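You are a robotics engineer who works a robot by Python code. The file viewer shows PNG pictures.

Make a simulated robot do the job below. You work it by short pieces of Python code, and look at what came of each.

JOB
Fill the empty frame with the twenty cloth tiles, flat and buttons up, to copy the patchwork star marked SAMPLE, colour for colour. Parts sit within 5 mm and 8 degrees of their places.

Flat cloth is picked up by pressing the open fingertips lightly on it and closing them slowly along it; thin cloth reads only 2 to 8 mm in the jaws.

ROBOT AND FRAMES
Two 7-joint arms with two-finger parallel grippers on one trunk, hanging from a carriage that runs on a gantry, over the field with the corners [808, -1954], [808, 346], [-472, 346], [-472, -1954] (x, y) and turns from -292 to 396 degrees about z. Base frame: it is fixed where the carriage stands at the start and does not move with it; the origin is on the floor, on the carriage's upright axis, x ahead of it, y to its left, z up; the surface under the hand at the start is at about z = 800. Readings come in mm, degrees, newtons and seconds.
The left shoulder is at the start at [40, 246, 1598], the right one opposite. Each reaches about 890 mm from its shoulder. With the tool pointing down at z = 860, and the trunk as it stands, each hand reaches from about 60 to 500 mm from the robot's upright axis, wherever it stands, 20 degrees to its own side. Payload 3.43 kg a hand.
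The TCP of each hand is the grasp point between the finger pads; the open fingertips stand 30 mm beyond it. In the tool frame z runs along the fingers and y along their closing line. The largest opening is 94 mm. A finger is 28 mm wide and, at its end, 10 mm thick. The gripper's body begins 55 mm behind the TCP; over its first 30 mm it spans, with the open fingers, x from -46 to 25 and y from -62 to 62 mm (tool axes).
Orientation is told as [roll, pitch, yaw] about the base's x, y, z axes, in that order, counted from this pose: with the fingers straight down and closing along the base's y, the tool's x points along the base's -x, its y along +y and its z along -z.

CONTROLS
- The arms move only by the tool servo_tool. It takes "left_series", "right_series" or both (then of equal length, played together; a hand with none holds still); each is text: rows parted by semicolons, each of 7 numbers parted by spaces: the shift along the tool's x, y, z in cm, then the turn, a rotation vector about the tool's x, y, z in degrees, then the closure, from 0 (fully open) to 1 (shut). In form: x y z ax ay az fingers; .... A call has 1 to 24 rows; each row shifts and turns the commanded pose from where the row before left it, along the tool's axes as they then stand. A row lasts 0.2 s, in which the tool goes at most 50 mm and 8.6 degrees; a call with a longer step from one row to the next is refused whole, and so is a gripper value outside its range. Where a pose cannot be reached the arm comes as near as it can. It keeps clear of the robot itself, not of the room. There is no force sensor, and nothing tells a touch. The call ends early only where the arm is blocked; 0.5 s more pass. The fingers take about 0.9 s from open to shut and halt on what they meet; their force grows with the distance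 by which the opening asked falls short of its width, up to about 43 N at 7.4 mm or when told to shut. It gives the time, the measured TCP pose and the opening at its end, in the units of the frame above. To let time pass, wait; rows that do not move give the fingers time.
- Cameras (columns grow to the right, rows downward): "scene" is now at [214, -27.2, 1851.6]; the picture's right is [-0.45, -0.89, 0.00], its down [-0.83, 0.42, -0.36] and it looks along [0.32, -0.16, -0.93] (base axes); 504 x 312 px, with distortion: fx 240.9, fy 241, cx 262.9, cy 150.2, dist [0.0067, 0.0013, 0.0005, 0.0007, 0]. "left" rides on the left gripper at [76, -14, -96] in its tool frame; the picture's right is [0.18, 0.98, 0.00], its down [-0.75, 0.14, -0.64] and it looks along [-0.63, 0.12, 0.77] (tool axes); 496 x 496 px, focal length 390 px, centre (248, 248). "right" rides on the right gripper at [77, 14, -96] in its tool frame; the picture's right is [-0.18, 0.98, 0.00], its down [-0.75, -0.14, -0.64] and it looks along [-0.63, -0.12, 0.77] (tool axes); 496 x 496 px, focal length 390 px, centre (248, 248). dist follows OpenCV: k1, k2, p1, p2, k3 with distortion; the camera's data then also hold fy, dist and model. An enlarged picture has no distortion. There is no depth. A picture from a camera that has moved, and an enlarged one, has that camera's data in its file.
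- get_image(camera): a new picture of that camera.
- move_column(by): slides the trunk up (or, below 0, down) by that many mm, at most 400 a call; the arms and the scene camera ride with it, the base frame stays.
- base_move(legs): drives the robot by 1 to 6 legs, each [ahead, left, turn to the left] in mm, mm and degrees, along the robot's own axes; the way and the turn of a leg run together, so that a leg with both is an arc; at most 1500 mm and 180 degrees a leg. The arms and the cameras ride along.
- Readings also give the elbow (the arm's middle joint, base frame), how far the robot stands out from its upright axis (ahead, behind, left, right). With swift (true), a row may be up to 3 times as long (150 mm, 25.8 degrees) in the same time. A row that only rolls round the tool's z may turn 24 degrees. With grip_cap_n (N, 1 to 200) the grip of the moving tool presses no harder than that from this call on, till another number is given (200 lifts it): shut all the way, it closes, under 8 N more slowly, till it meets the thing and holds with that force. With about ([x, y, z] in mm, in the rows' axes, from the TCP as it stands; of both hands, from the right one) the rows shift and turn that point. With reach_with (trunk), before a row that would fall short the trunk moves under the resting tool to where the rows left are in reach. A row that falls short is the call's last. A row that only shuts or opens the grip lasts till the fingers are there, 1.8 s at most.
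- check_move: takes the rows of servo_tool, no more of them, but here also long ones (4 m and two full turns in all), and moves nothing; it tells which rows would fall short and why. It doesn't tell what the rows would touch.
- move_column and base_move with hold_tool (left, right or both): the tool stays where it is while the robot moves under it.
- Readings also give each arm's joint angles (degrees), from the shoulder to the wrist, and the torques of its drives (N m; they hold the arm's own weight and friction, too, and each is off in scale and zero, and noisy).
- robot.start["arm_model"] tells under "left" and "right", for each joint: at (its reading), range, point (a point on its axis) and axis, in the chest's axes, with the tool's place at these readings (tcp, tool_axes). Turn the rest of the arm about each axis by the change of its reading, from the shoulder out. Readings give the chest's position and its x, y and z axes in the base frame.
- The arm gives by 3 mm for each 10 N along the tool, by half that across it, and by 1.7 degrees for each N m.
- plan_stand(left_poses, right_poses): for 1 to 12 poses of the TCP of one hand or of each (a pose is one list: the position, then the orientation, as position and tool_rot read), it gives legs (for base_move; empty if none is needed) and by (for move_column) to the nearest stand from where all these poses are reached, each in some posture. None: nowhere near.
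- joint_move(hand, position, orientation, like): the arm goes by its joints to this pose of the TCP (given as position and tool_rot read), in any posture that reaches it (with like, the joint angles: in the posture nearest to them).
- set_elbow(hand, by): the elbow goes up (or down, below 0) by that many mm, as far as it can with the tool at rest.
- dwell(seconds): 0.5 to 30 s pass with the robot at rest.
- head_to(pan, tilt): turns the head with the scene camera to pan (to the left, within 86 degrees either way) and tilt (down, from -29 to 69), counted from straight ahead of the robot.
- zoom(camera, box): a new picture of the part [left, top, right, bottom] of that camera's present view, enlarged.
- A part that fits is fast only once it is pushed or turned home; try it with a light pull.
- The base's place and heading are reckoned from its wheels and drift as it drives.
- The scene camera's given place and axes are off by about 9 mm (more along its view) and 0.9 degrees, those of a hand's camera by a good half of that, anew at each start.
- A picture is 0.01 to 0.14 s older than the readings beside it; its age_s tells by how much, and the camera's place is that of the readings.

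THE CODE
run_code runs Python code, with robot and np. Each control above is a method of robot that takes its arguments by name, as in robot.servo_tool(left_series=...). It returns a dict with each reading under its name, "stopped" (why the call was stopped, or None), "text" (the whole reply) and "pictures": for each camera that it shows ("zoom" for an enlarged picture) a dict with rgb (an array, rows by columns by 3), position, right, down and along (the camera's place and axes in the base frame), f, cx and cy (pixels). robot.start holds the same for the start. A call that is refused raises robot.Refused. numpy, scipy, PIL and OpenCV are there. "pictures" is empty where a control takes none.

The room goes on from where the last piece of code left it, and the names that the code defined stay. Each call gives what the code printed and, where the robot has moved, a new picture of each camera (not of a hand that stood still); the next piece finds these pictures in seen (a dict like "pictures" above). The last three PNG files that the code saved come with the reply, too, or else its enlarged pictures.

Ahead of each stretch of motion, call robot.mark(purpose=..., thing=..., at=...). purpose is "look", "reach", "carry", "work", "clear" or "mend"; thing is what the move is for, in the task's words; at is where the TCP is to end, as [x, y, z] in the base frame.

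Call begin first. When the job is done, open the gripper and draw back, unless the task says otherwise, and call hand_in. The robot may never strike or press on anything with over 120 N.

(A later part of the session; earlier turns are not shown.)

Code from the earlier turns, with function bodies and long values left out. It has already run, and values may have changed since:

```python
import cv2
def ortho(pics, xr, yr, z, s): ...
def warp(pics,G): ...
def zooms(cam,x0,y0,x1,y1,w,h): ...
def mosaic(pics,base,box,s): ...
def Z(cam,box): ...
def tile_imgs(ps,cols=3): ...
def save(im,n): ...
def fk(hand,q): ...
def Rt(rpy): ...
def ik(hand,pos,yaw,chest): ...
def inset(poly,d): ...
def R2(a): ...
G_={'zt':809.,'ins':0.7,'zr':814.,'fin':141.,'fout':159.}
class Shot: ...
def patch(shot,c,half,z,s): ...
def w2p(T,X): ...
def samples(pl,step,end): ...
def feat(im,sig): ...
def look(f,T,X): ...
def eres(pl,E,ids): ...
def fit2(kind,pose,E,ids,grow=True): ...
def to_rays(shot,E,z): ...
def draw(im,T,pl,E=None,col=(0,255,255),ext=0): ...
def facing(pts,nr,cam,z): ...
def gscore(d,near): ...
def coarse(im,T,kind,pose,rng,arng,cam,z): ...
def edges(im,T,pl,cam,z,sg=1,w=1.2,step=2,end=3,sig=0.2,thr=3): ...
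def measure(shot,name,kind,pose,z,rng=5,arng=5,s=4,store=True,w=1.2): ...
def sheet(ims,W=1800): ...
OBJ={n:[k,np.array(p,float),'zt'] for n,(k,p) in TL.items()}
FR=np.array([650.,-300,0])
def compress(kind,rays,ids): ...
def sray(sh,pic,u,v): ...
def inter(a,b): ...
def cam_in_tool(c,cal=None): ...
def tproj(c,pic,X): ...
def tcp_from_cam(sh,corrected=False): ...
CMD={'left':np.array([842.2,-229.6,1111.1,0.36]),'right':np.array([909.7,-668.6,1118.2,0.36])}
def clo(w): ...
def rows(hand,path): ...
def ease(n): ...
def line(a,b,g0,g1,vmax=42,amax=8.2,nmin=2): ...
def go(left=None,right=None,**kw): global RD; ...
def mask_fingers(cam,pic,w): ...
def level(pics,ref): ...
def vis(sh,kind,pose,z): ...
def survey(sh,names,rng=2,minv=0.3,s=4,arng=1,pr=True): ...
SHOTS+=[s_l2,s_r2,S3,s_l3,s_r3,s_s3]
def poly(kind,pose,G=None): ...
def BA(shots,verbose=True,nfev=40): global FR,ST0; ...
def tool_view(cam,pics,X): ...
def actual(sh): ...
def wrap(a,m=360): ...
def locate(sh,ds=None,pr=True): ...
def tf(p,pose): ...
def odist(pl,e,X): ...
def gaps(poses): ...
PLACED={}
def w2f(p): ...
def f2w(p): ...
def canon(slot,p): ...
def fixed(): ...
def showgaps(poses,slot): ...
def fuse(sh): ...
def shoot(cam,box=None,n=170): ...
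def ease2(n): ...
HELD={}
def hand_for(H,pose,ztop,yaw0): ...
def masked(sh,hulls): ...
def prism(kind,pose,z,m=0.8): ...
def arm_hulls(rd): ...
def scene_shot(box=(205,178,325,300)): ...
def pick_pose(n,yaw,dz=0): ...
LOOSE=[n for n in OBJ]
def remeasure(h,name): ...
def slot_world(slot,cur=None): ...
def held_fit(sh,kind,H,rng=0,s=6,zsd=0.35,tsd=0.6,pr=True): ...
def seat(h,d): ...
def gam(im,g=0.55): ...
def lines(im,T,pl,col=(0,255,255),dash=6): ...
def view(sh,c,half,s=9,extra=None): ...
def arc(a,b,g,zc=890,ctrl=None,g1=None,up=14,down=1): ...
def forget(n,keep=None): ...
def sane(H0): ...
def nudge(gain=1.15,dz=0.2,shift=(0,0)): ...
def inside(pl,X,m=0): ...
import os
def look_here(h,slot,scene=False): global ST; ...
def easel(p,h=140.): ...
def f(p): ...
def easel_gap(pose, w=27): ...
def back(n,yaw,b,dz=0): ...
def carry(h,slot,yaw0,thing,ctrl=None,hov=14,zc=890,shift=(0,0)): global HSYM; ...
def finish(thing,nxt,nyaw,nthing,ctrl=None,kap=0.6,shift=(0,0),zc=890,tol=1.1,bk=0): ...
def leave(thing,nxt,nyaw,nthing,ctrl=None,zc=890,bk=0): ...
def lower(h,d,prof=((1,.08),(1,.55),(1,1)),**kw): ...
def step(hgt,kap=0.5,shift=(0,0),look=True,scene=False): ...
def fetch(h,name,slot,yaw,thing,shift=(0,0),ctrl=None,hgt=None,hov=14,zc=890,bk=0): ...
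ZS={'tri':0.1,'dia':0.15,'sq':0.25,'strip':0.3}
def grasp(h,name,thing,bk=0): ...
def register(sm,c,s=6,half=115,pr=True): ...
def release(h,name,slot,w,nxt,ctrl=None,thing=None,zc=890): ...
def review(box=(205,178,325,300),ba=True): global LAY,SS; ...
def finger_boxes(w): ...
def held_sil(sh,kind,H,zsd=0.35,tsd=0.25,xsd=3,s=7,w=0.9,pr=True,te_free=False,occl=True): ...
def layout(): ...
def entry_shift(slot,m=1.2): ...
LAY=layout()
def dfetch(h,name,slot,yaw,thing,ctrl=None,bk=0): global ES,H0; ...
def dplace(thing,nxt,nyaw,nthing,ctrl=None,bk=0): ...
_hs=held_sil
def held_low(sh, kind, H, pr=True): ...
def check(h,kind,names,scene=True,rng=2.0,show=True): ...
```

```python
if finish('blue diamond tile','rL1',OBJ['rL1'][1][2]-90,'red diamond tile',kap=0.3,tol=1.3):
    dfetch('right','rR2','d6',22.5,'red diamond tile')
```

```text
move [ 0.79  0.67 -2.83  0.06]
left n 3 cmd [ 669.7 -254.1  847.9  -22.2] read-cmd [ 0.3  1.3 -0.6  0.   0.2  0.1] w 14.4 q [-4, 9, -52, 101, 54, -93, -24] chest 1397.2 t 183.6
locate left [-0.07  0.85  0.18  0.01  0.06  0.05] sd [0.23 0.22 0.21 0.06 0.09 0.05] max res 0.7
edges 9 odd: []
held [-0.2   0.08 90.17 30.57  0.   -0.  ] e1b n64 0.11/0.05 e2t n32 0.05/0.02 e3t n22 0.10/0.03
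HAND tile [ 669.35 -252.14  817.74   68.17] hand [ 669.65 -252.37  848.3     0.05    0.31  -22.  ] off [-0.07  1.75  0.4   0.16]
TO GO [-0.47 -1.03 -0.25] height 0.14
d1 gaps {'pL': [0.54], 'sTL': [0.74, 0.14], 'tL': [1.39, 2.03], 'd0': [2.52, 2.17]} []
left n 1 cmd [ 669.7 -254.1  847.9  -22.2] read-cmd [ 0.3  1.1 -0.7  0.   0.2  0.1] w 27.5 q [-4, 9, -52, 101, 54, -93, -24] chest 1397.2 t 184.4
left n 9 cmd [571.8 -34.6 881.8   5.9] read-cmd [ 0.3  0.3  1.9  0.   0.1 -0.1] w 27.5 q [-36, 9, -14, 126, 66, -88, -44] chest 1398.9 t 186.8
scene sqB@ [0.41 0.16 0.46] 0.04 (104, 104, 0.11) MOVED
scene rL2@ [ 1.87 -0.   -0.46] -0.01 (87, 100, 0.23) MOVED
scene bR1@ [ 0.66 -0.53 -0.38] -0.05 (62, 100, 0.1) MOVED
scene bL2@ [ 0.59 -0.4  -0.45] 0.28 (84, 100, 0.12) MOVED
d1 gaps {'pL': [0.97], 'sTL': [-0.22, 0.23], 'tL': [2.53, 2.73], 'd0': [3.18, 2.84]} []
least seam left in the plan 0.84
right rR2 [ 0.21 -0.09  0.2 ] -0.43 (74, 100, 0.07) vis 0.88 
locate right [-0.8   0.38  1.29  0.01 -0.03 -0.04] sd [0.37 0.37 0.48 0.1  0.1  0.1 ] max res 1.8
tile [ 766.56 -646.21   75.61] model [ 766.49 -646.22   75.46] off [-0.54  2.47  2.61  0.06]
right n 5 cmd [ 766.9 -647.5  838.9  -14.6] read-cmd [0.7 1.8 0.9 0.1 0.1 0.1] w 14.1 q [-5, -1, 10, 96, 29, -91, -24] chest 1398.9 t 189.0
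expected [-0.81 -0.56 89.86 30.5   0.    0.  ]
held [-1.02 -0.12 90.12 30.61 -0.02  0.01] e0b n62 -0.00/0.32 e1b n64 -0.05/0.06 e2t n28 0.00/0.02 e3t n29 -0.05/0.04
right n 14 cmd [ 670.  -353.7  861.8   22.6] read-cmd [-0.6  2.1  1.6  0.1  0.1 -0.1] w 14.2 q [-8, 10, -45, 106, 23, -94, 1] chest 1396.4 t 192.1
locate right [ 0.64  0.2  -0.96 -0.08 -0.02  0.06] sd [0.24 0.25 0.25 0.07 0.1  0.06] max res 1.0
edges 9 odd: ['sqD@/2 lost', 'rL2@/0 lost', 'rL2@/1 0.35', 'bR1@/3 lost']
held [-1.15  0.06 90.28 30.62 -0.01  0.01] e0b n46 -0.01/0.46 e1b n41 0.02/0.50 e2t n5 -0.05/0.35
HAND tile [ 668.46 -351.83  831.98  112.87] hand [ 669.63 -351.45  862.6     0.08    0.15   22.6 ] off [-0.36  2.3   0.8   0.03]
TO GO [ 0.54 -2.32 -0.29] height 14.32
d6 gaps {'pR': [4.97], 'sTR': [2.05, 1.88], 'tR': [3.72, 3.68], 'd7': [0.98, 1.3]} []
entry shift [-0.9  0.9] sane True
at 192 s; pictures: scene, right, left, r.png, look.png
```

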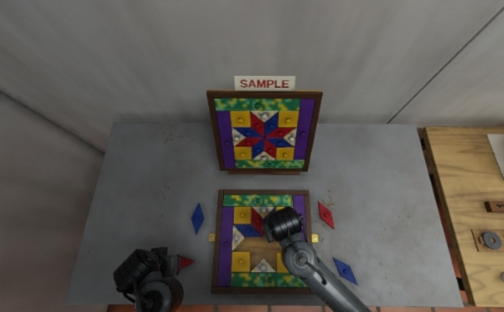

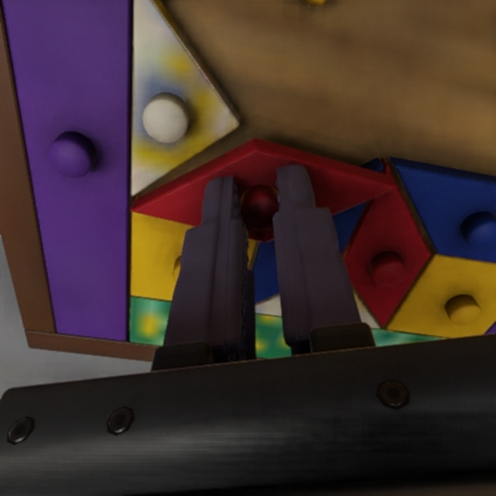

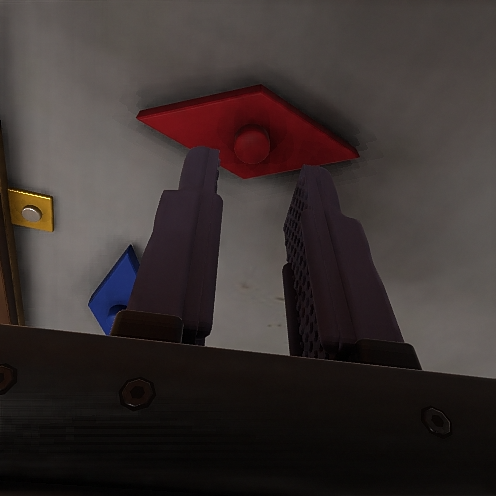

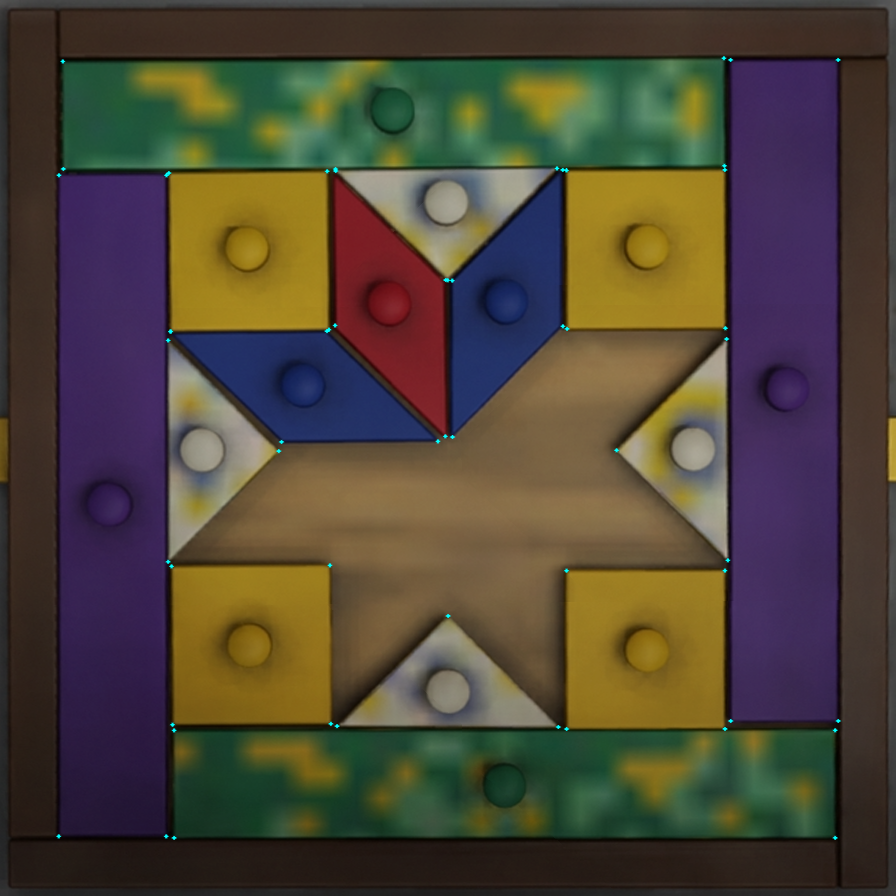

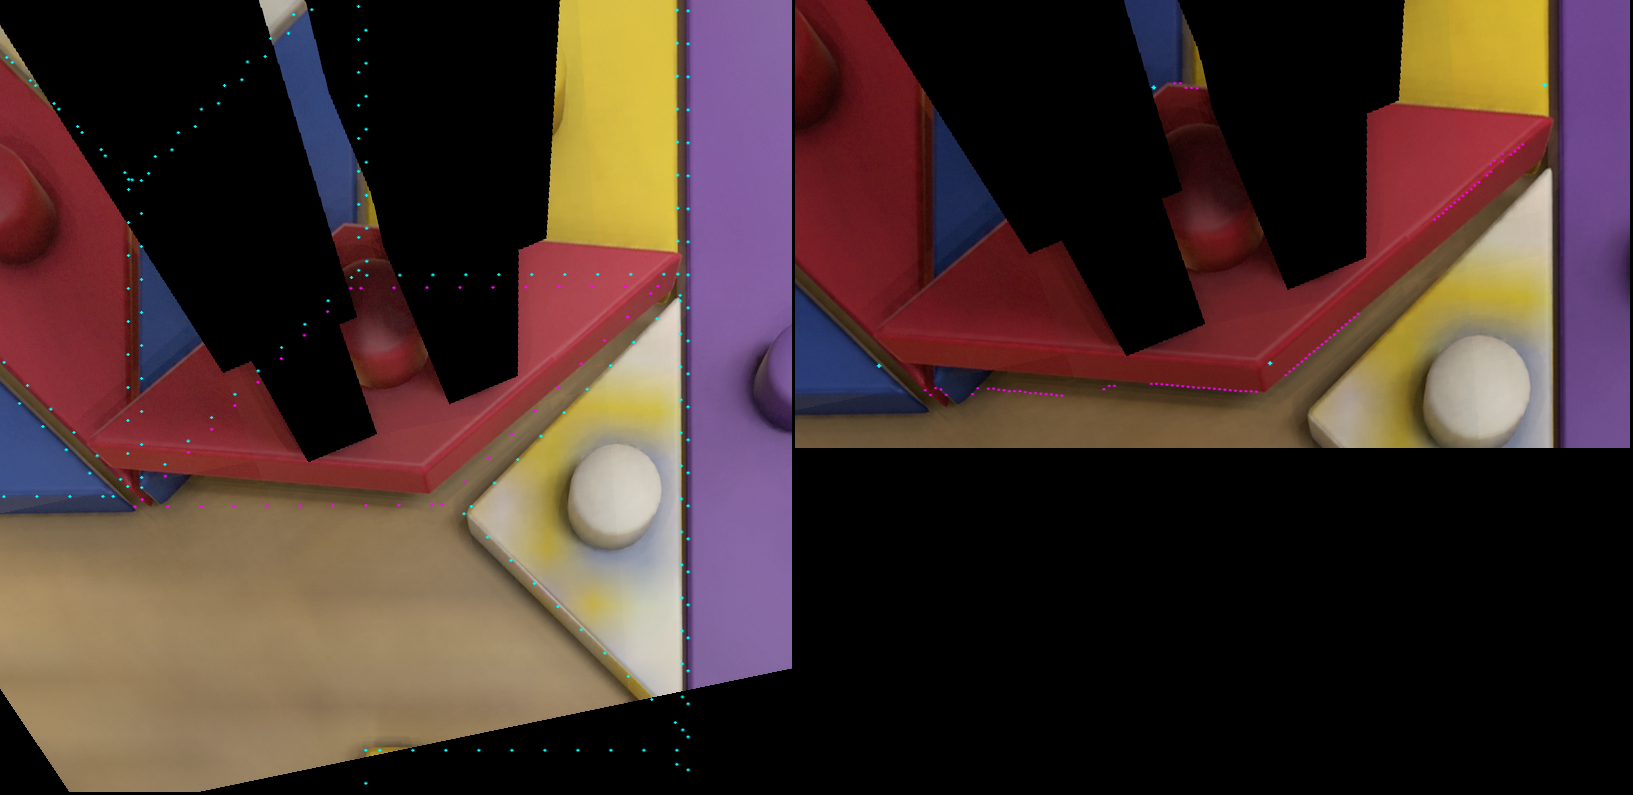

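```python
sh=ST['sh']; best=None
H=np.array([-1.1,0,85.5,30.8,0,0])
for it,w_ in enumerate((2.5,1.8,1.2,0.9,0.7)):
    H,w,im=held_sil(sh,'dia',H,zsd=1.5,tsd=3,xsd=3,w=w_)
save(sheet([im,gam(Z('right',[120,100,410,260])['rgb'],.7)]),'look.png'); print(w)
```

```text
held [-1.17  0.01 85.23 30.64  0.34  0.37] e0b n64 0.00/0.03 e1b n58 0.00/0.82 e2t n27 0.00/0.07 e3t n28 0.01/0.03
held [-1.19  0.01 85.25 30.62  0.36  0.35] e0b n64 -0.00/0.03 e1b n61 -0.00/0.24 e2t n27 -0.00/0.08 e3t n28 -0.00/0.03
held [-1.17  0.02 85.24 30.62  0.36  0.48] e0b n64 -0.00/0.03 e1b n64 -0.00/0.03 e2t n28 -0.00/0.08 e3t n28 -0.00/0.03
held [-1.17  0.02 85.24 30.63  0.37  0.52] e0b n64 0.00/0.03 e1b n64 0.00/0.03 e2t n28 0.00/0.07 e3t n28 0.00/0.04
held [-1.17  0.02 85.22 30.64  0.33  0.46] e0b n64 -0.00/0.03 e1b n64 -0.00/0.03 e2t n28 0.00/0.08 e3t n28 0.00/0.03
[ 668.4514835  -351.8668309   831.96749867  107.81202824]
at 192 s; pictures: look.png
```

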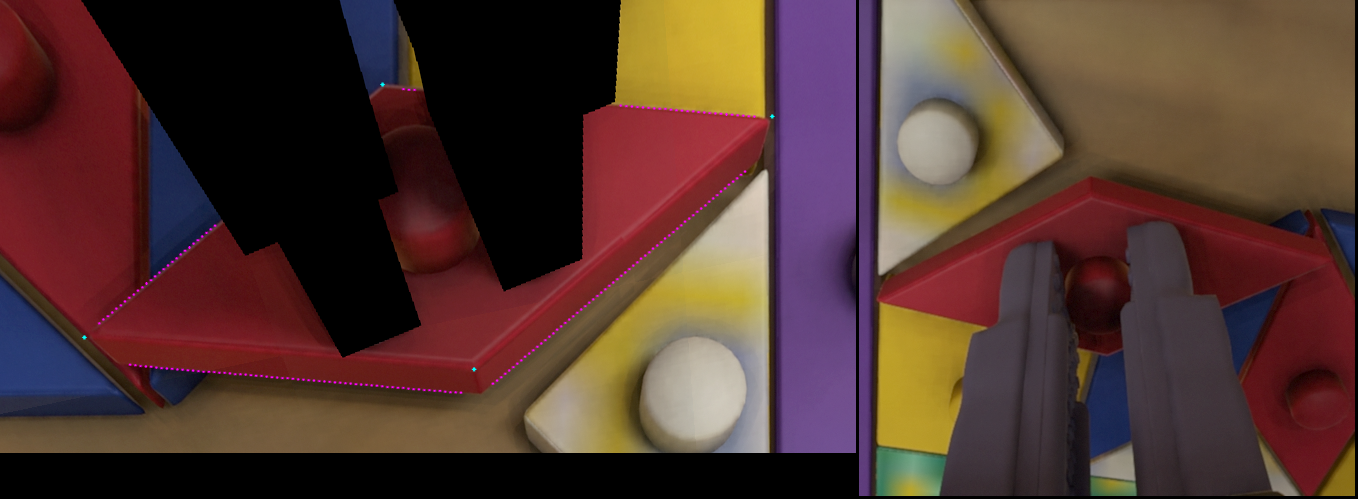

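```python
HELD['right']=H.copy()
def chroma(im,n):
    r,g,b=[im[...,i].astype(np.float32) for i in range(3)]
    f={'r':r-1.6*np.maximum(g,b),'b':b-1.25*np.maximum(r,g),'s':np.minimum(r,g)-1.5*b,'p':b-1.25*g,'t':(r+g+b)/3,'g':g}[n[0]]
    return np.maximum(f,0)
def scene_fit(ss,n,pose=None,s=5):
    k,p,_=OBJ[n]; p=np.array(p if pose is None else pose); pl=poly(k,p); z=G_['zf']; cam=ss.pose()[0]
    im,T=patch(ss,(pl.max(0)+pl.min(0))/2,(pl.max(0)-pl.min(0))/2+8,z,s); f=cv2.GaussianBlur(chroma(im,n),(0,0),0.7)[...,None]; imf=im.astype(np.float32); g=0
    for it in range(3):
        pts,nr,ids=samples(poly(k,p),4 if k=='strip' else 2,6 if k in('dia','tri') else 4); ts=np.arange(-3,2.01,.05)
        pr=look(f,T,pts[:,None]+nr[:,None]*ts[None,:,None])[...,0]
        L0=pr[:,(ts>-2.4)&(ts<-1.5)].mean(1); L1=pr[:,(ts>-.4)&(ts<1.7)].min(1); th=(L0+L1)/2
        below=(pr<th[:,None])&(ts>-1.5); kk=below.argmax(1); ok=below.any(1)&(L0-L1>0.25*L0)&(L0>8)&(look(imf,T,pts+nr*3).sum(-1)>0)
        m=np.maximum(((cam[:2]-pts)*nr).sum(1)/(cam[2]-z),0)
        E=(pts+nr*(ts[kk]-0.3*m*8.3)[:,None])[ok]; p,g,r=fit2(k,p,E,ids[ok])
    good=abs(r)<0.45; ss.obs[n]=(k,to_rays(ss,E[good],z),ids[ok][good])
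    return p,g,(int(good.sum()),len(pts),round(float(r[good].std()),2))
scenes=[s for s in SHOTS if s.cam=='scene'][-4:]
for n in('rL2@','bR1@','bL2@','sqB@','sqD@','t1@','t3@','t4@'):
    print(n,'model',OBJ[n][1].round(2))
    for s_ in scenes[-(3 if n!='bL2@' else 1) if n!='bR1@' else -2:]:
        keep=s_.obs.get(n); q,g,st=scene_fit(s_,n); print('    ',q.round(2),round(g,2),st)
        if keep is None: s_.obs.pop(n)
```

```text
rL2@ model [ 699.83 -283.35   22.33]
     [ 698.84 -283.06   22.99] 0.05 (88, 88, 0.1)
     [ 698.7  -283.27   23.2 ] 0.19 (88, 88, 0.1)
     [ 698.67 -283.26   23.18] 0.15 (88, 88, 0.09)
bR1@ model [ 699.57 -325.2   157.55]
     [ 699.53 -324.69  157.41] -0.08 (88, 88, 0.08)
     [ 699.53 -324.7   157.35] -0.06 (88, 88, 0.11)
bL2@ model [ 669.9  -252.57   67.68]
     [ 669.76 -252.65   68.28] -0.2 (88, 88, 0.05)
sqB@ model [ 718.18 -232.8     0.63]
     [ 717.63 -233.07   -0.05] 0.11 (100, 100, 0.11)
     [ 717.63 -233.06   -0.01] 0.11 (100, 100, 0.09)
     [ 718.62 -232.94    0.47] -0.0 (100, 100, 0.09)
sqD@ model [ 718.9 -374.6   90.2]
     [ 718.86 -374.51   90.2 ] 0.19 (100, 100, 0.06)
     [ 718.87 -374.58   90.18] 0.21 (100, 100, 0.08)
     [ 718.88 -374.59   90.2 ] 0.2 (100, 100, 0.08)
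t1@ model [ 734.33 -303.47 -179.34]
     [ 734.59 -303.58 -179.32] -0.29 (78, 78, 0.1)
     [ 734.58 -303.61 -179.34] -0.26 (78, 78, 0.08)
     [ 734.58 -303.61 -179.33] -0.27 (78, 78, 0.08)
t3@ model [ 646.83 -216.98  -90.02]
     [ 646.9  -216.96  -89.88] -0.26 (78, 78, 0.09)
     [ 646.87 -216.95  -89.87] -0.26 (78, 78, 0.08)
     [ 646.87 -216.95  -89.85] -0.26 (78, 78, 0.08)
t4@ model [ 647.28 -390.61   90.33]
     [ 647.2  -390.73   90.33] -0.16 (78, 78, 0.11)
     [ 647.21 -390.73   90.37] -0.13 (78, 78, 0.12)
     [ 647.23 -390.73   90.34] -0.16 (78, 78, 0.1)
at 192 s; pictures: none, as the robot has not moved
```

```python
def review(box=(205,178,325,300),ba=True,ss=None):
    global LAY,SS
    if ss is None: ss=scene_shot(box); SHOTS.append(ss)
    strips=[n for n in PLACED.values() if OBJ[n][0]=='strip']
    survey(ss,['fin','fout']+strips+LOOSE,rng=0,s=4,pr=False,minv=0.4); locate(ss,pr=False)
    for n in PLACED.values():
        k,p,_=OBJ[n]; v=vis(ss,k,p,G_['zf'])
        if v<0.6: ss.obs.pop(n,None); print(n,'hidden'); continue
        if k=='strip': continue
        q,g,st=scene_fit(ss,n); p0=LASTC.get(n,p); d=q-p0
        mv=np.linalg.norm(poly(k,q)-poly(k,p0),axis=1).max()>0.5 and v>0.9
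        if v>0.9: LASTC[n]=q
        if mv or n==list(PLACED.values())[-1] or st[0]<0.8*v*st[1]: print('scene',n,d.round(2),round(g,2),st,'MOVED' if mv else '')
        if mv: forget(n,ss); OBJ[n][1]=q
    SS=ss
    if ba: BA(SHOTS,verbose=False,nfev=8)
    LAY=layout(); showgaps(fixed(),list(PLACED)[-1])
    im=ortho(ss.cpics(),(FR[0]-160,FR[0]+160),(FR[1]-160,FR[1]+160),G_['zf'],2.8); T=(FR[0]+160,FR[1]+160,2.8)
    for n in PLACED.values(): draw(im,T,poly(*OBJ[n][:2]))
    save(im,'r.png'); return ss
LASTC={}
for n in('rL2@','bR1@','bL2@','sqB@'): forget(n); OBJ[n][1]=scene_fit(SS,n)[0]
review(ss=SS); os.remove('r.png')
for s_ in('d6','d2','d5','d3','d4'): showgaps(LAY,s_)
look_here('right','d6'); H0=HELD['right'].copy()
step(11,0.5,ES*0.8)
```

```text
scene bL2@ [-0.    0.    0.01] -0.2 (88, 88, 0.05) 
d1 gaps {'pL': [0.86], 'sTL': [0.89, 0.62], 'tL': [2.11, 2.89], 'd0': [2.29, 2.23]} []
d6 gaps {'pR': [2.76], 'sTR': [1.44, 1.71], 'tR': [2.35, 2.75], 'd5': [2.47, 2.25], 'd7': [2.45, 2.52]} []
d2 gaps {'pL': [2.9], 'sBL': [2.0, 2.04], 'tL': [0.87, 1.27], 'd1': [2.25, 1.87], 'd3': [1.7, 1.98]} []
d5 gaps {'pR': [1.9], 'sBR': [2.59, 2.29], 'tR': [0.92, 1.53], 'd4': [1.82, 1.96], 'd6': [2.47, 2.25]} []
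d3 gaps {'gB': [2.74], 'sBL': [0.89, 1.14], 'tB': [2.0, 1.69], 'd2': [1.7, 1.98], 'd4': [1.69, 1.93]} []
d4 gaps {'gB': [3.01], 'sBR': [1.72, 1.88], 'tB': [1.86, 1.92], 'd3': [1.69, 1.93], 'd5': [1.82, 1.96]} []
locate right [ 0.57  0.27 -0.94 -0.1   0.02  0.06] sd [0.22 0.22 0.21 0.06 0.09 0.05] max res 0.7
edges 11 odd: ['sqD@/2 lost', 'rL2@/0 0.40', 'rL2@/1 0.30']
held [-1.28  0.03 85.14 30.63  0.17  0.24] e0b n64 0.00/0.02 e1b n64 0.00/0.02 e2t n28 0.00/0.08 e3t n28 -0.00/0.02
HAND tile [ 668.25 -351.84  831.99  107.73] hand [ 669.55 -351.38  862.62    0.08    0.19   22.6 ] off [-0.44  2.37  0.82  0.03]
TO GO [ 0.75 -2.1   4.7 ] height 14.35
d6 gaps {'pR': [3.4], 'sTR': [1.67, 6.59], 'tR': [-0.54, 4.46], 'd7': [2.24, -2.3]} []
move [ 0.31 -0.69 -3.53  4.5 ]
right n 3 cmd [ 670.3 -354.4  858.3   27.1] read-cmd [-0.3  1.8  1.1  0.1 -0.1  0.2] w 14.2 q [-9, 10, -44, 106, 21, -93, -3] chest 1396.4 t 192.9
locate right [ 0.54  0.11 -0.18 -0.04  0.05  0.03] sd [0.23 0.24 0.21 0.06 0.08 0.05] max res 1.4
edges 10 odd: []
held [-1.33  0.13 85.09 30.63  0.1   0.12] e0b n64 0.00/0.03 e1b n64 0.00/0.03 e2t n28 -0.00/0.10 e3t n28 0.00/0.09
HAND tile [ 668.74 -352.88  828.59  112.43] hand [ 669.96 -352.42  859.22    0.06   -0.07   27.33] off [-0.34  2.01  0.96  0.27]
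TO GO [ 0.26 -1.06  0.  ] height 10.94
d6 gaps {'pR': [3.82], 'sTR': [1.71, 1.98], 'tR': [2.91, 3.31], 'd7': [1.89, 1.96]} []
at 193 s; pictures: scene, right, look.png
```

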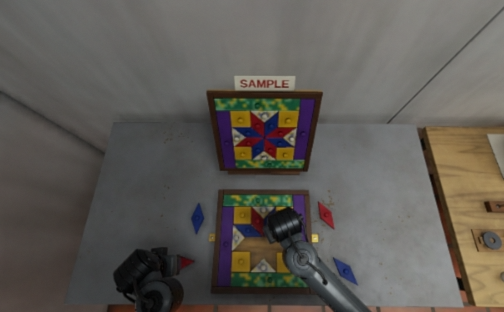

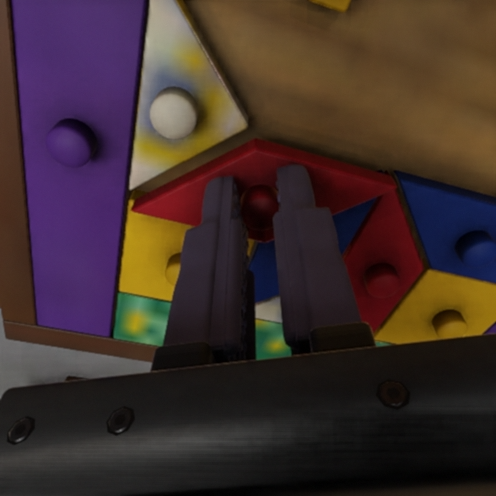

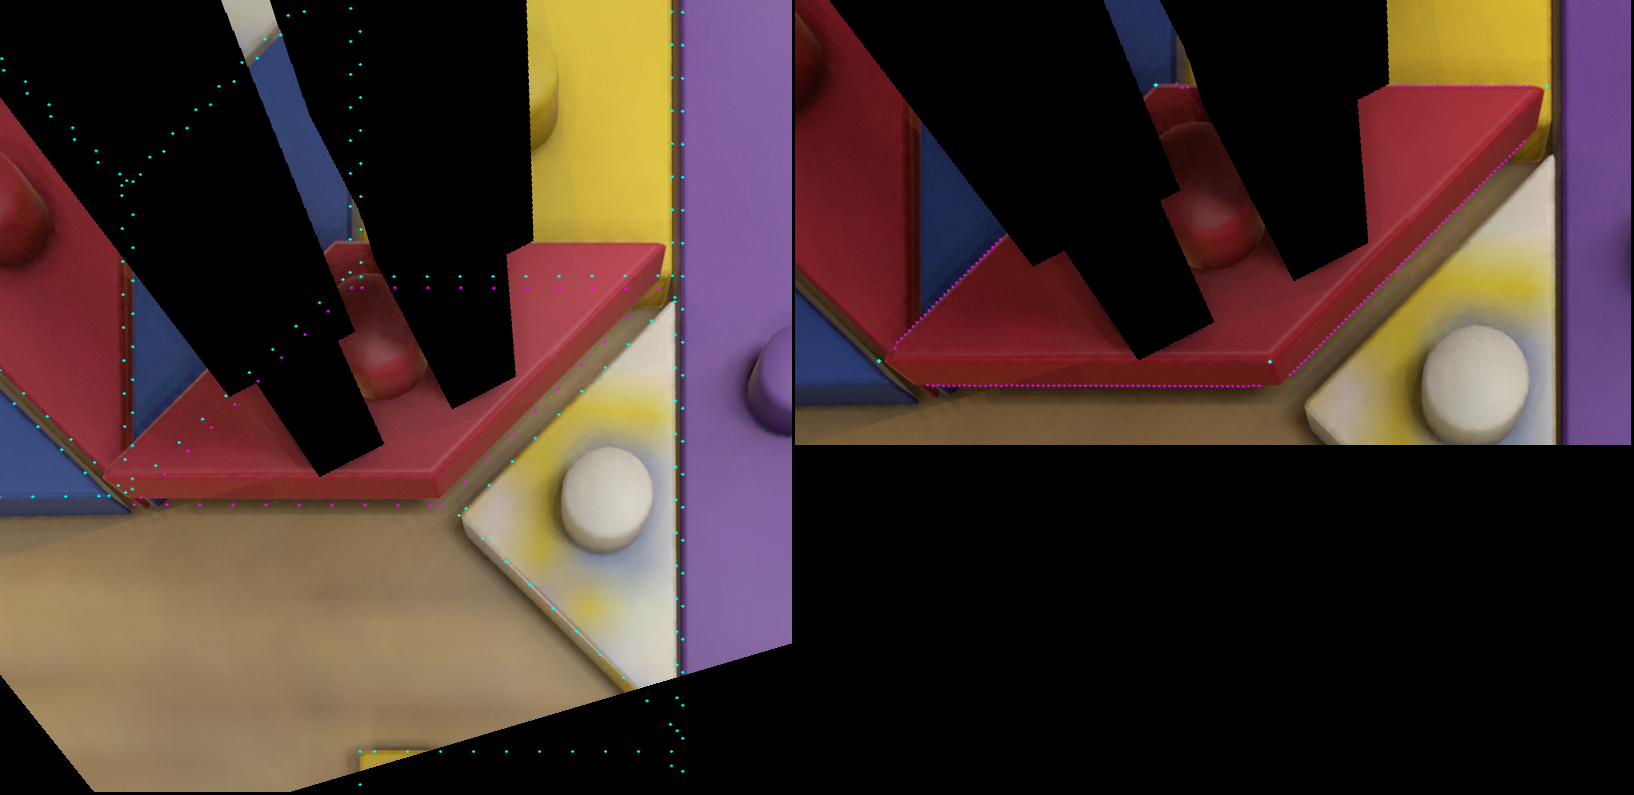

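```python
print(OBJ['bR2'], OBJ['rL1'], OBJ['bL1'], OBJ['rR1'])
print(LOOSE)
dplace('red diamond tile','bR2',OBJ['bR2'][1][2]-90,'blue diamond tile')
```

```text
['dia', array([ 552.57090346, -560.1012925 ,   40.98581377]), 'zt'] ['dia', array([571.59765043, -33.96947621,  95.94009536]), 'zt'] ['dia', array([708.90421102, -80.77687381,   1.26932189]), 'zt'] ['dia', array([ 722.16705114, -515.86802548,   27.31273461]), 'zt']
['bL1', 'rL1', 'rR1', 'bR2', 'rR2']
move [-0.13  0.17 -8.07  0.  ]
right n 3 cmd [ 670.2 -354.3  850.2   27.1] read-cmd [-1.6  1.7  1.1  0.1  0.   0.2] w 14.2 q [-9, 10, -44, 105, 21, -92, -3] chest 1396.4 t 193.9
locate right [-0.11 -0.06 -0.17 -0.01  0.05 -0.07] sd [0.21 0.23 0.22 0.06 0.08 0.05] max res 0.8
edges 10 odd: []
held [-1.33  0.13 85.09 30.62  0.05  0.06] e0b n52 -0.11/0.37 e2t n28 0.25/0.03 e3t n28 0.00/0.02
HAND tile [ 667.32 -353.04  820.5   112.37] hand [ 668.55 -352.6   851.13    0.09   -0.07   27.28] off [-1.63  1.66  0.93  0.22]
TO GO [ 1.68 -0.89  0.06] height 2.86
d6 gaps {'pR': [3.64], 'sTR': [3.12, 3.44], 'tR': [1.76, 2.21], 'd7': [3.02, 3.04]} []
move [ 1.3  -0.5  -3.32  0.  ]
right n 3 cmd [ 671.5 -354.8  846.9   27.1] read-cmd [-1.   1.4  1.   0.   0.   0.1] w 14.2 q [-9, 9, -44, 104, 21, -91, -3] chest 1396.5 t 194.6
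locate right [ 0.69 -0.29  0.13  0.   -0.01  0.05] sd [0.24 0.23 0.22 0.06 0.09 0.05] max res 0.7
edges 9 odd: []
held [-1.33  0.13 85.09 30.62  0.05  0.06] e0b n64 -0.21/0.07 e2t n18 0.15/0.04 e3t n28 0.20/0.00
HAND tile [ 669.89 -353.97  817.99  112.33] hand [ 671.11 -353.51  848.61    0.04   -0.07   27.23] off [-0.37  1.25  1.73  0.17]
TO GO [-0.89  0.04  0.1 ] height 0.34
d6 gaps {'pR': [2.69], 'sTR': [0.54, 0.91], 'tR': [2.87, 3.36], 'd7': [1.86, 1.83]} []
right n 1 cmd [ 671.5 -354.8  846.9   27.1] read-cmd [-0.2  2.8  0.8  0.   0.   0.2] w 26.8 q [-9, 9, -44, 104, 21, -91, -3] chest 1396.4 t 195.4
right n 13 cmd [ 553.  -560.7  881.4  -49. ] read-cmd [ 0.7  1.6 -0.4  0.3  0.   0.3] w 26.8 q [-42, 4, -12, 129, 55, -84, 5] chest 1398.6 t 198.6
scene sqD@ [ 0.37 -0.09 -0.2 ] 0.08 (100, 100, 0.06) MOVED
scene rR2@ [ 0.7   0.07 -0.11] 0.17 (88, 88, 0.07) MOVED
d6 gaps {'pR': [2.77], 'sTR': [0.25, 0.53], 'tR': [3.41, 3.95], 'd7': [1.27, 1.03]} []
at 199 s; pictures: scene, right, look.png, r.png
```

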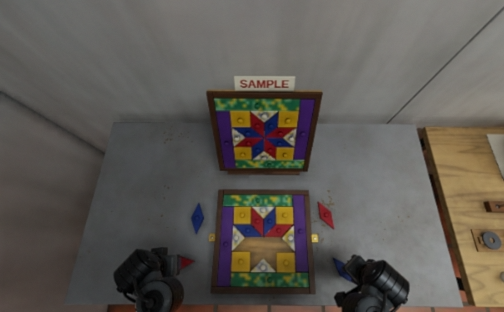

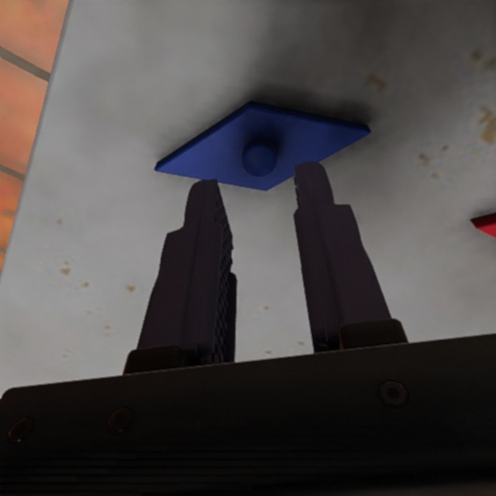

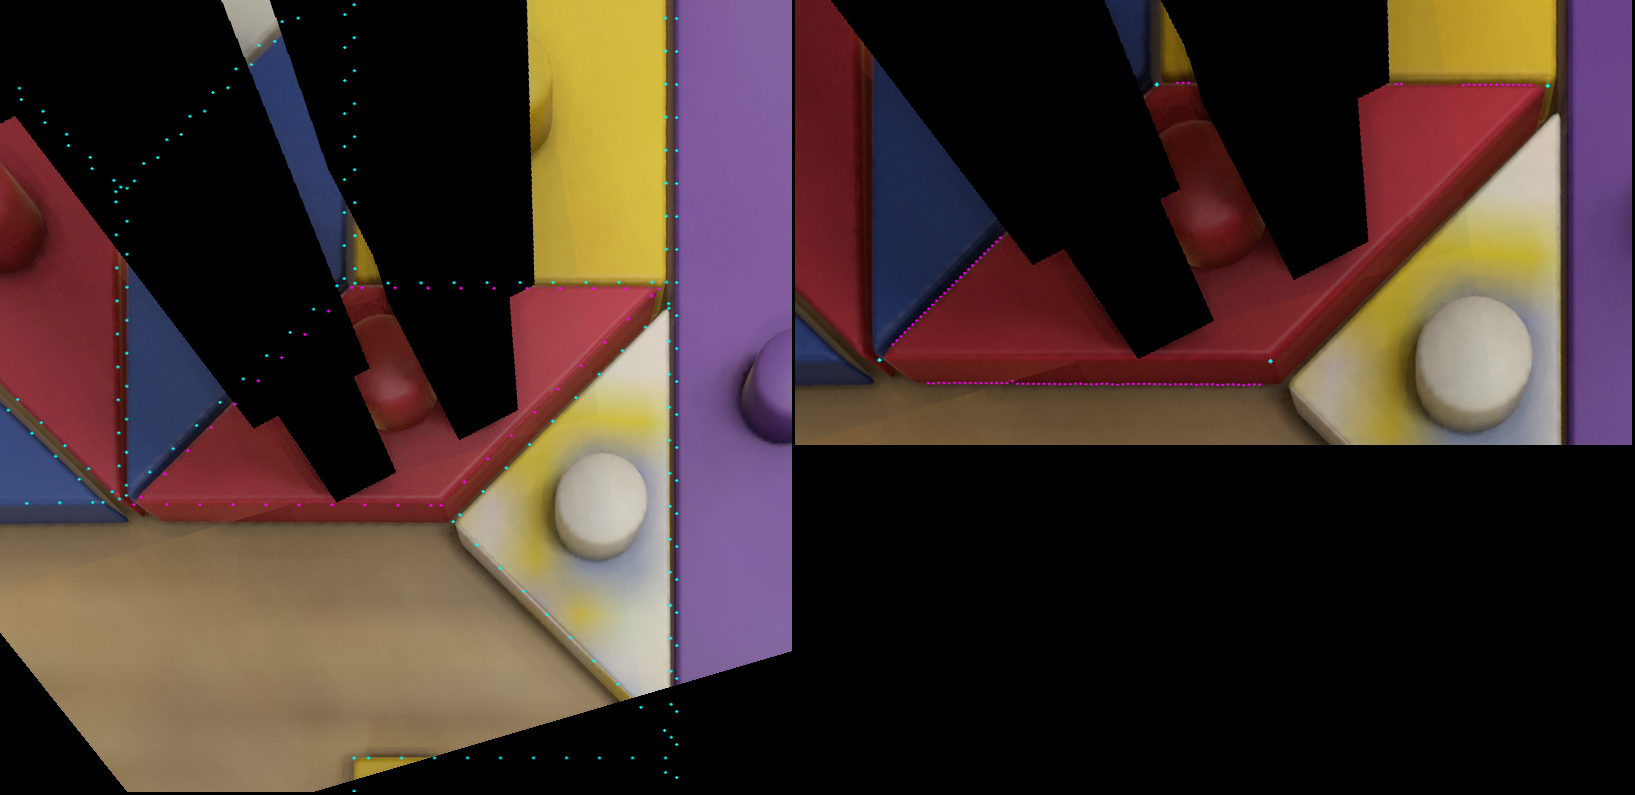

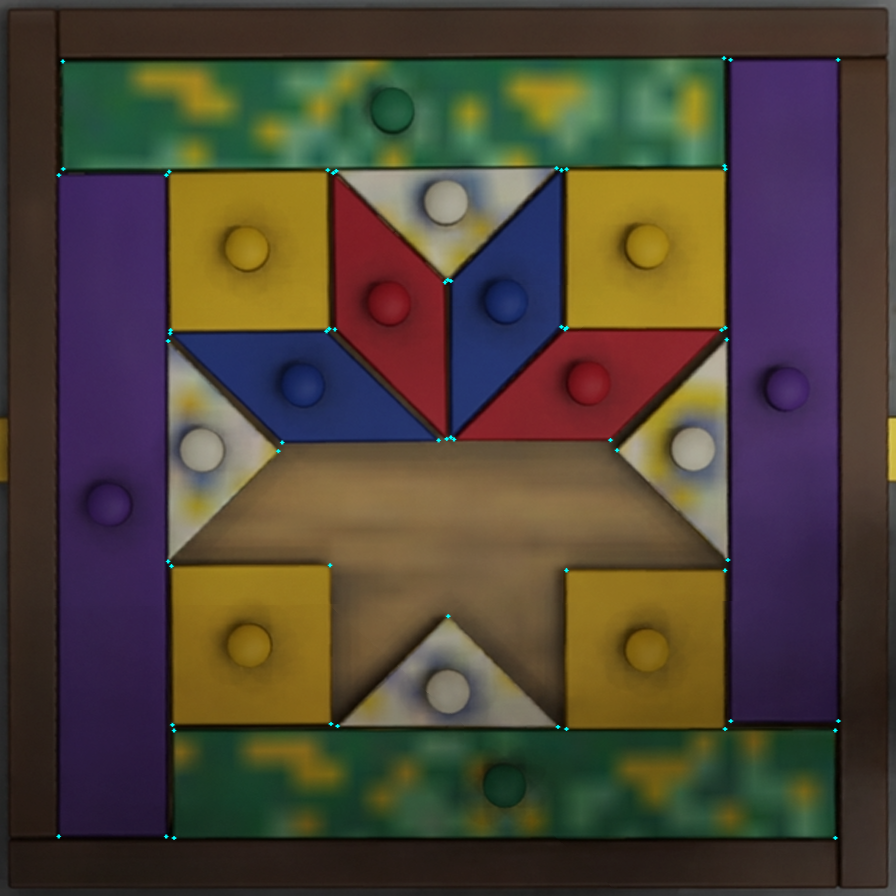

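```python
dfetch('left','rL1','d2',22.5,'red diamond tile')
```

```text
left bL1 [-0.71 -1.76 -0.62] -0.56 (30, 100, 0.13) vis 0.35 
left rL1 [-0.01 -0.87 -0.02] -0.37 (74, 100, 0.11) vis 0.87 
locate left [-0.28  0.4   0.84  0.1   0.02  0.14] sd [0.24 0.36 0.39 0.1  0.09 0.07] max res 1.9
tile [571.54 -33.86  96.1 ] model [571.59 -33.96  95.95] off [-1.44 -0.09  2.68  0.12]
left n 5 cmd [572.2 -34.3 839.    5.9] read-cmd [-0.4  1.4  2.7  0.1 -0.1 -0.2] w 13.9 q [-40, -8, 2, 121, 27, -80, -28] chest 1398.4 t 201.6
expected [ 0.01  0.28 90.2  31.26  0.    0.  ]
held [-0.45  0.01 90.2  31.15 -0.    0.01] e0b n64 -0.00/0.03 e1b n64 -0.00/0.03 e2t n32 -0.00/0.04 e3t n23 0.00/0.02
left n 12 cmd [ 628.2 -255.8  862.6   22.7] read-cmd [ 1.   1.4 -0.8 -0.2  0.   0. ] w 13.9 q [-9, 15, -54, 110, 34, -93, 43] chest 1398.4 t 204.5
locate left [-0.43  0.31  0.28  0.1   0.05  0.12] sd [0.23 0.23 0.2  0.07 0.08 0.06] max res 1.6
edges 11 odd: ['fout/0 -0.30']
held [-0.37  0.38 90.21 31.09  0.03  0.01] e0b n64 0.11/0.06 e1b n64 0.05/0.04 e2t n32 0.10/0.16 e3t n22 0.08/0.12
HAND tile [ 627.83 -254.76  831.78  113.09] hand [ 628.32 -254.96  862.88   -0.01    0.     22.89] off [0.17 0.89 0.31 0.2 ]
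TO GO [ 0.25  0.52 -0.22] height 14.09
d2 gaps {'pL': [3.5], 'sBL': [1.57, 1.8], 'tL': [1.41, 2.0], 'd1': [2.31, 2.14]} []
entry shift [-0.   -1.27] sane True
at 204 s; pictures: scene, left, look.png
```

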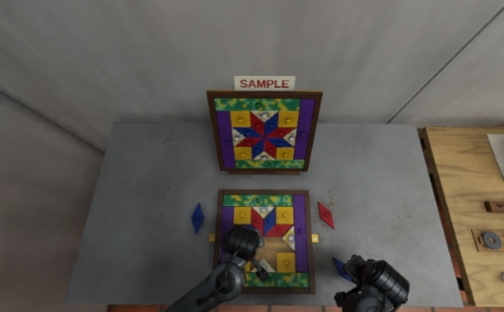

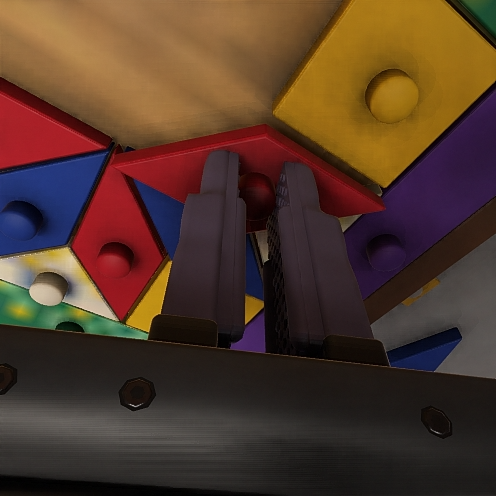

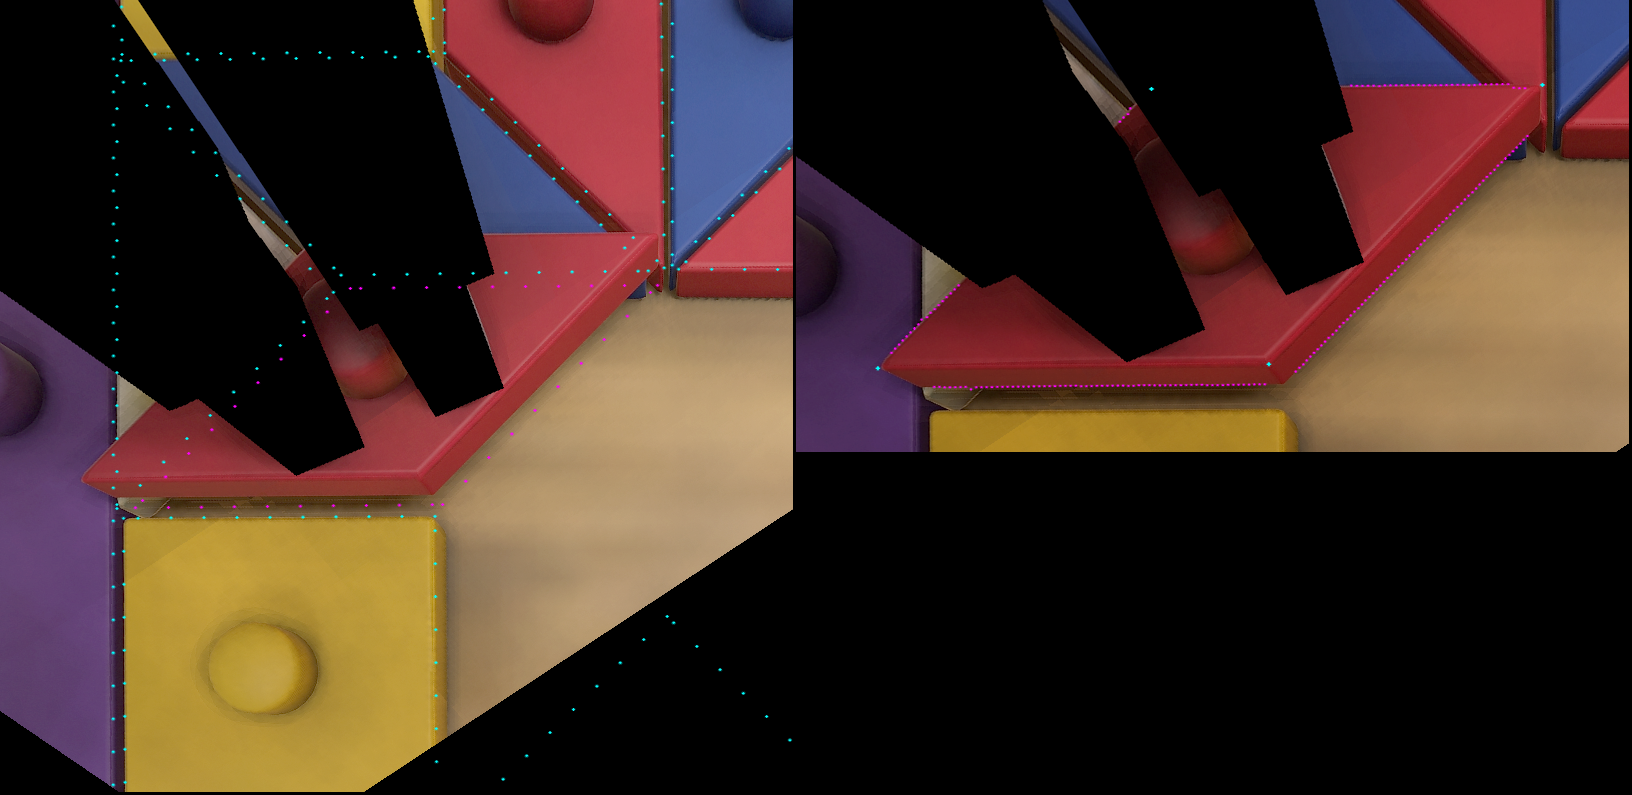

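```python
for y1,y2 in ((-88.7,-112.5),(-58.7,-82.5),(91.3,67.5),(61.3,37.5),(31.3,7.5)):
    path=[np.r_[CMD['left'][:2],890,CMD['left'][3],0.7],np.r_[709,-81,890,y1,0.7],np.r_[709,-81,839,y1,0.7],np.r_[709,-81,890,y1,0.7],np.r_[598,-283,890,y2,0.7],np.r_[598,-283,848,y2,0.7]]
    r=robot.check_move(left_series=rows('left',path))
    print(y1,y2,r['text'][:400])
```

```text
-88.7 -112.5 every row is in reach
-58.7 -82.5 every row is in reach
91.3 67.5 every row is in reach
61.3 37.5 every row is in reach
31.3 7.5 every row is in reach
at 204 s; pictures: scene
```

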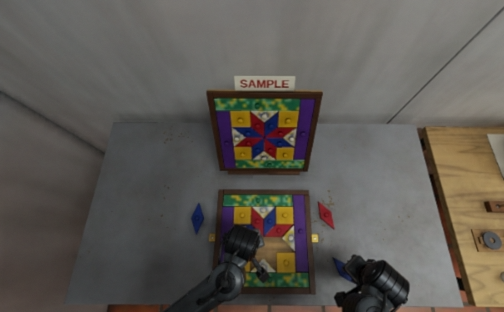

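```python
dplace('red diamond tile','bL1',OBJ['bL1'][1][2]+90,'blue diamond tile')
```

```text
move [  0.16  -0.31 -11.29  -0.02]
left n 3 cmd [ 628.3 -256.2  851.3   22.7] read-cmd [ 1.   1.   1.2 -0.2  0.1  0. ] w 13.9 q [-9, 14, -53, 108, 34, -92, 42] chest 1398.4 t 205.4
locate left [-0.29 -0.06 -0.22  0.07  0.04  0.14] sd [0.24 0.21 0.19 0.06 0.08 0.06] max res 1.8
edges 11 odd: ['rL2@/0 -0.37', 'fout/0 -0.30']
held [-0.37  0.38 90.21 31.09  0.01  0.01] e0b n30 0.05/0.31 e1b n64 0.11/0.03 e2t n32 0.10/0.04 e3t n23 -0.00/0.12
HAND tile [ 628.5  -255.98  821.77  113.08] hand [ 629.01 -256.15  852.86   -0.06    0.07   22.87] off [0.7  0.01 1.58 0.21]
TO GO [-0.42  1.74 -0.21] height 4.08
d2 gaps {'pL': [4.72], 'sBL': [2.24, 2.46], 'tL': [1.82, 2.4], 'd1': [1.67, 1.49]} []
move [-0.21  1.45 -3.85 -0.01]
left n 3 cmd [ 628.1 -254.7  847.4   22.7] read-cmd [ 0.3  0.7  0.6 -0.2  0.   0. ] w 14.6 q [-10, 14, -52, 108, 34, -91, 42] chest 1398.5 t 206.9
locate left [0.24 0.65 0.2  0.14 0.05 0.11] sd [0.23 0.21 0.19 0.06 0.08 0.06] max res 0.9
edges 11 odd: ['fout/0 -0.30']
held [-0.37  0.38 90.21 31.09  0.01  0.01] e1b n64 0.05/0.03 e2t n32 0.15/0.03 e3t n22 0.15/0.08
HAND tile [ 628.04 -253.38  817.39  113.05] hand [ 628.52 -253.58  848.48   -0.02   -0.     22.84] off [0.42 1.13 1.05 0.18]
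TO GO [ 0.04 -0.86 -0.17] height -0.30
d2 gaps {'pL': [2.1], 'sBL': [1.82, 2.02], 'tL': [0.28, 0.83], 'd1': [2.12, 1.91]} []
left n 1 cmd [ 628.1 -254.7  847.4   22.7] read-cmd [ 0.8  2.7  0.3 -0.1  0.   0. ] w 27.6 q [-10, 14, -52, 108, 34, -91, 42] chest 1398.4 t 208.0
left n 12 cmd [709.  -81.4 881.6  91.3] read-cmd [ 0.   0.5 -0.4  0.1  0.   0. ] w 27.5 q [-11, 14, -25, 110, 59, -99, 60] chest 1398.6 t 210.9
scene rL1@ [-0.19  0.14 -0.01] 0.1 (88, 88, 0.05) 
d2 gaps {'pL': [2.06], 'sBL': [1.6, 1.82], 'tL': [0.36, 0.89], 'd1': [2.22, 2.09]} []
at 211 s; pictures: scene, left, look.png, r.png
```

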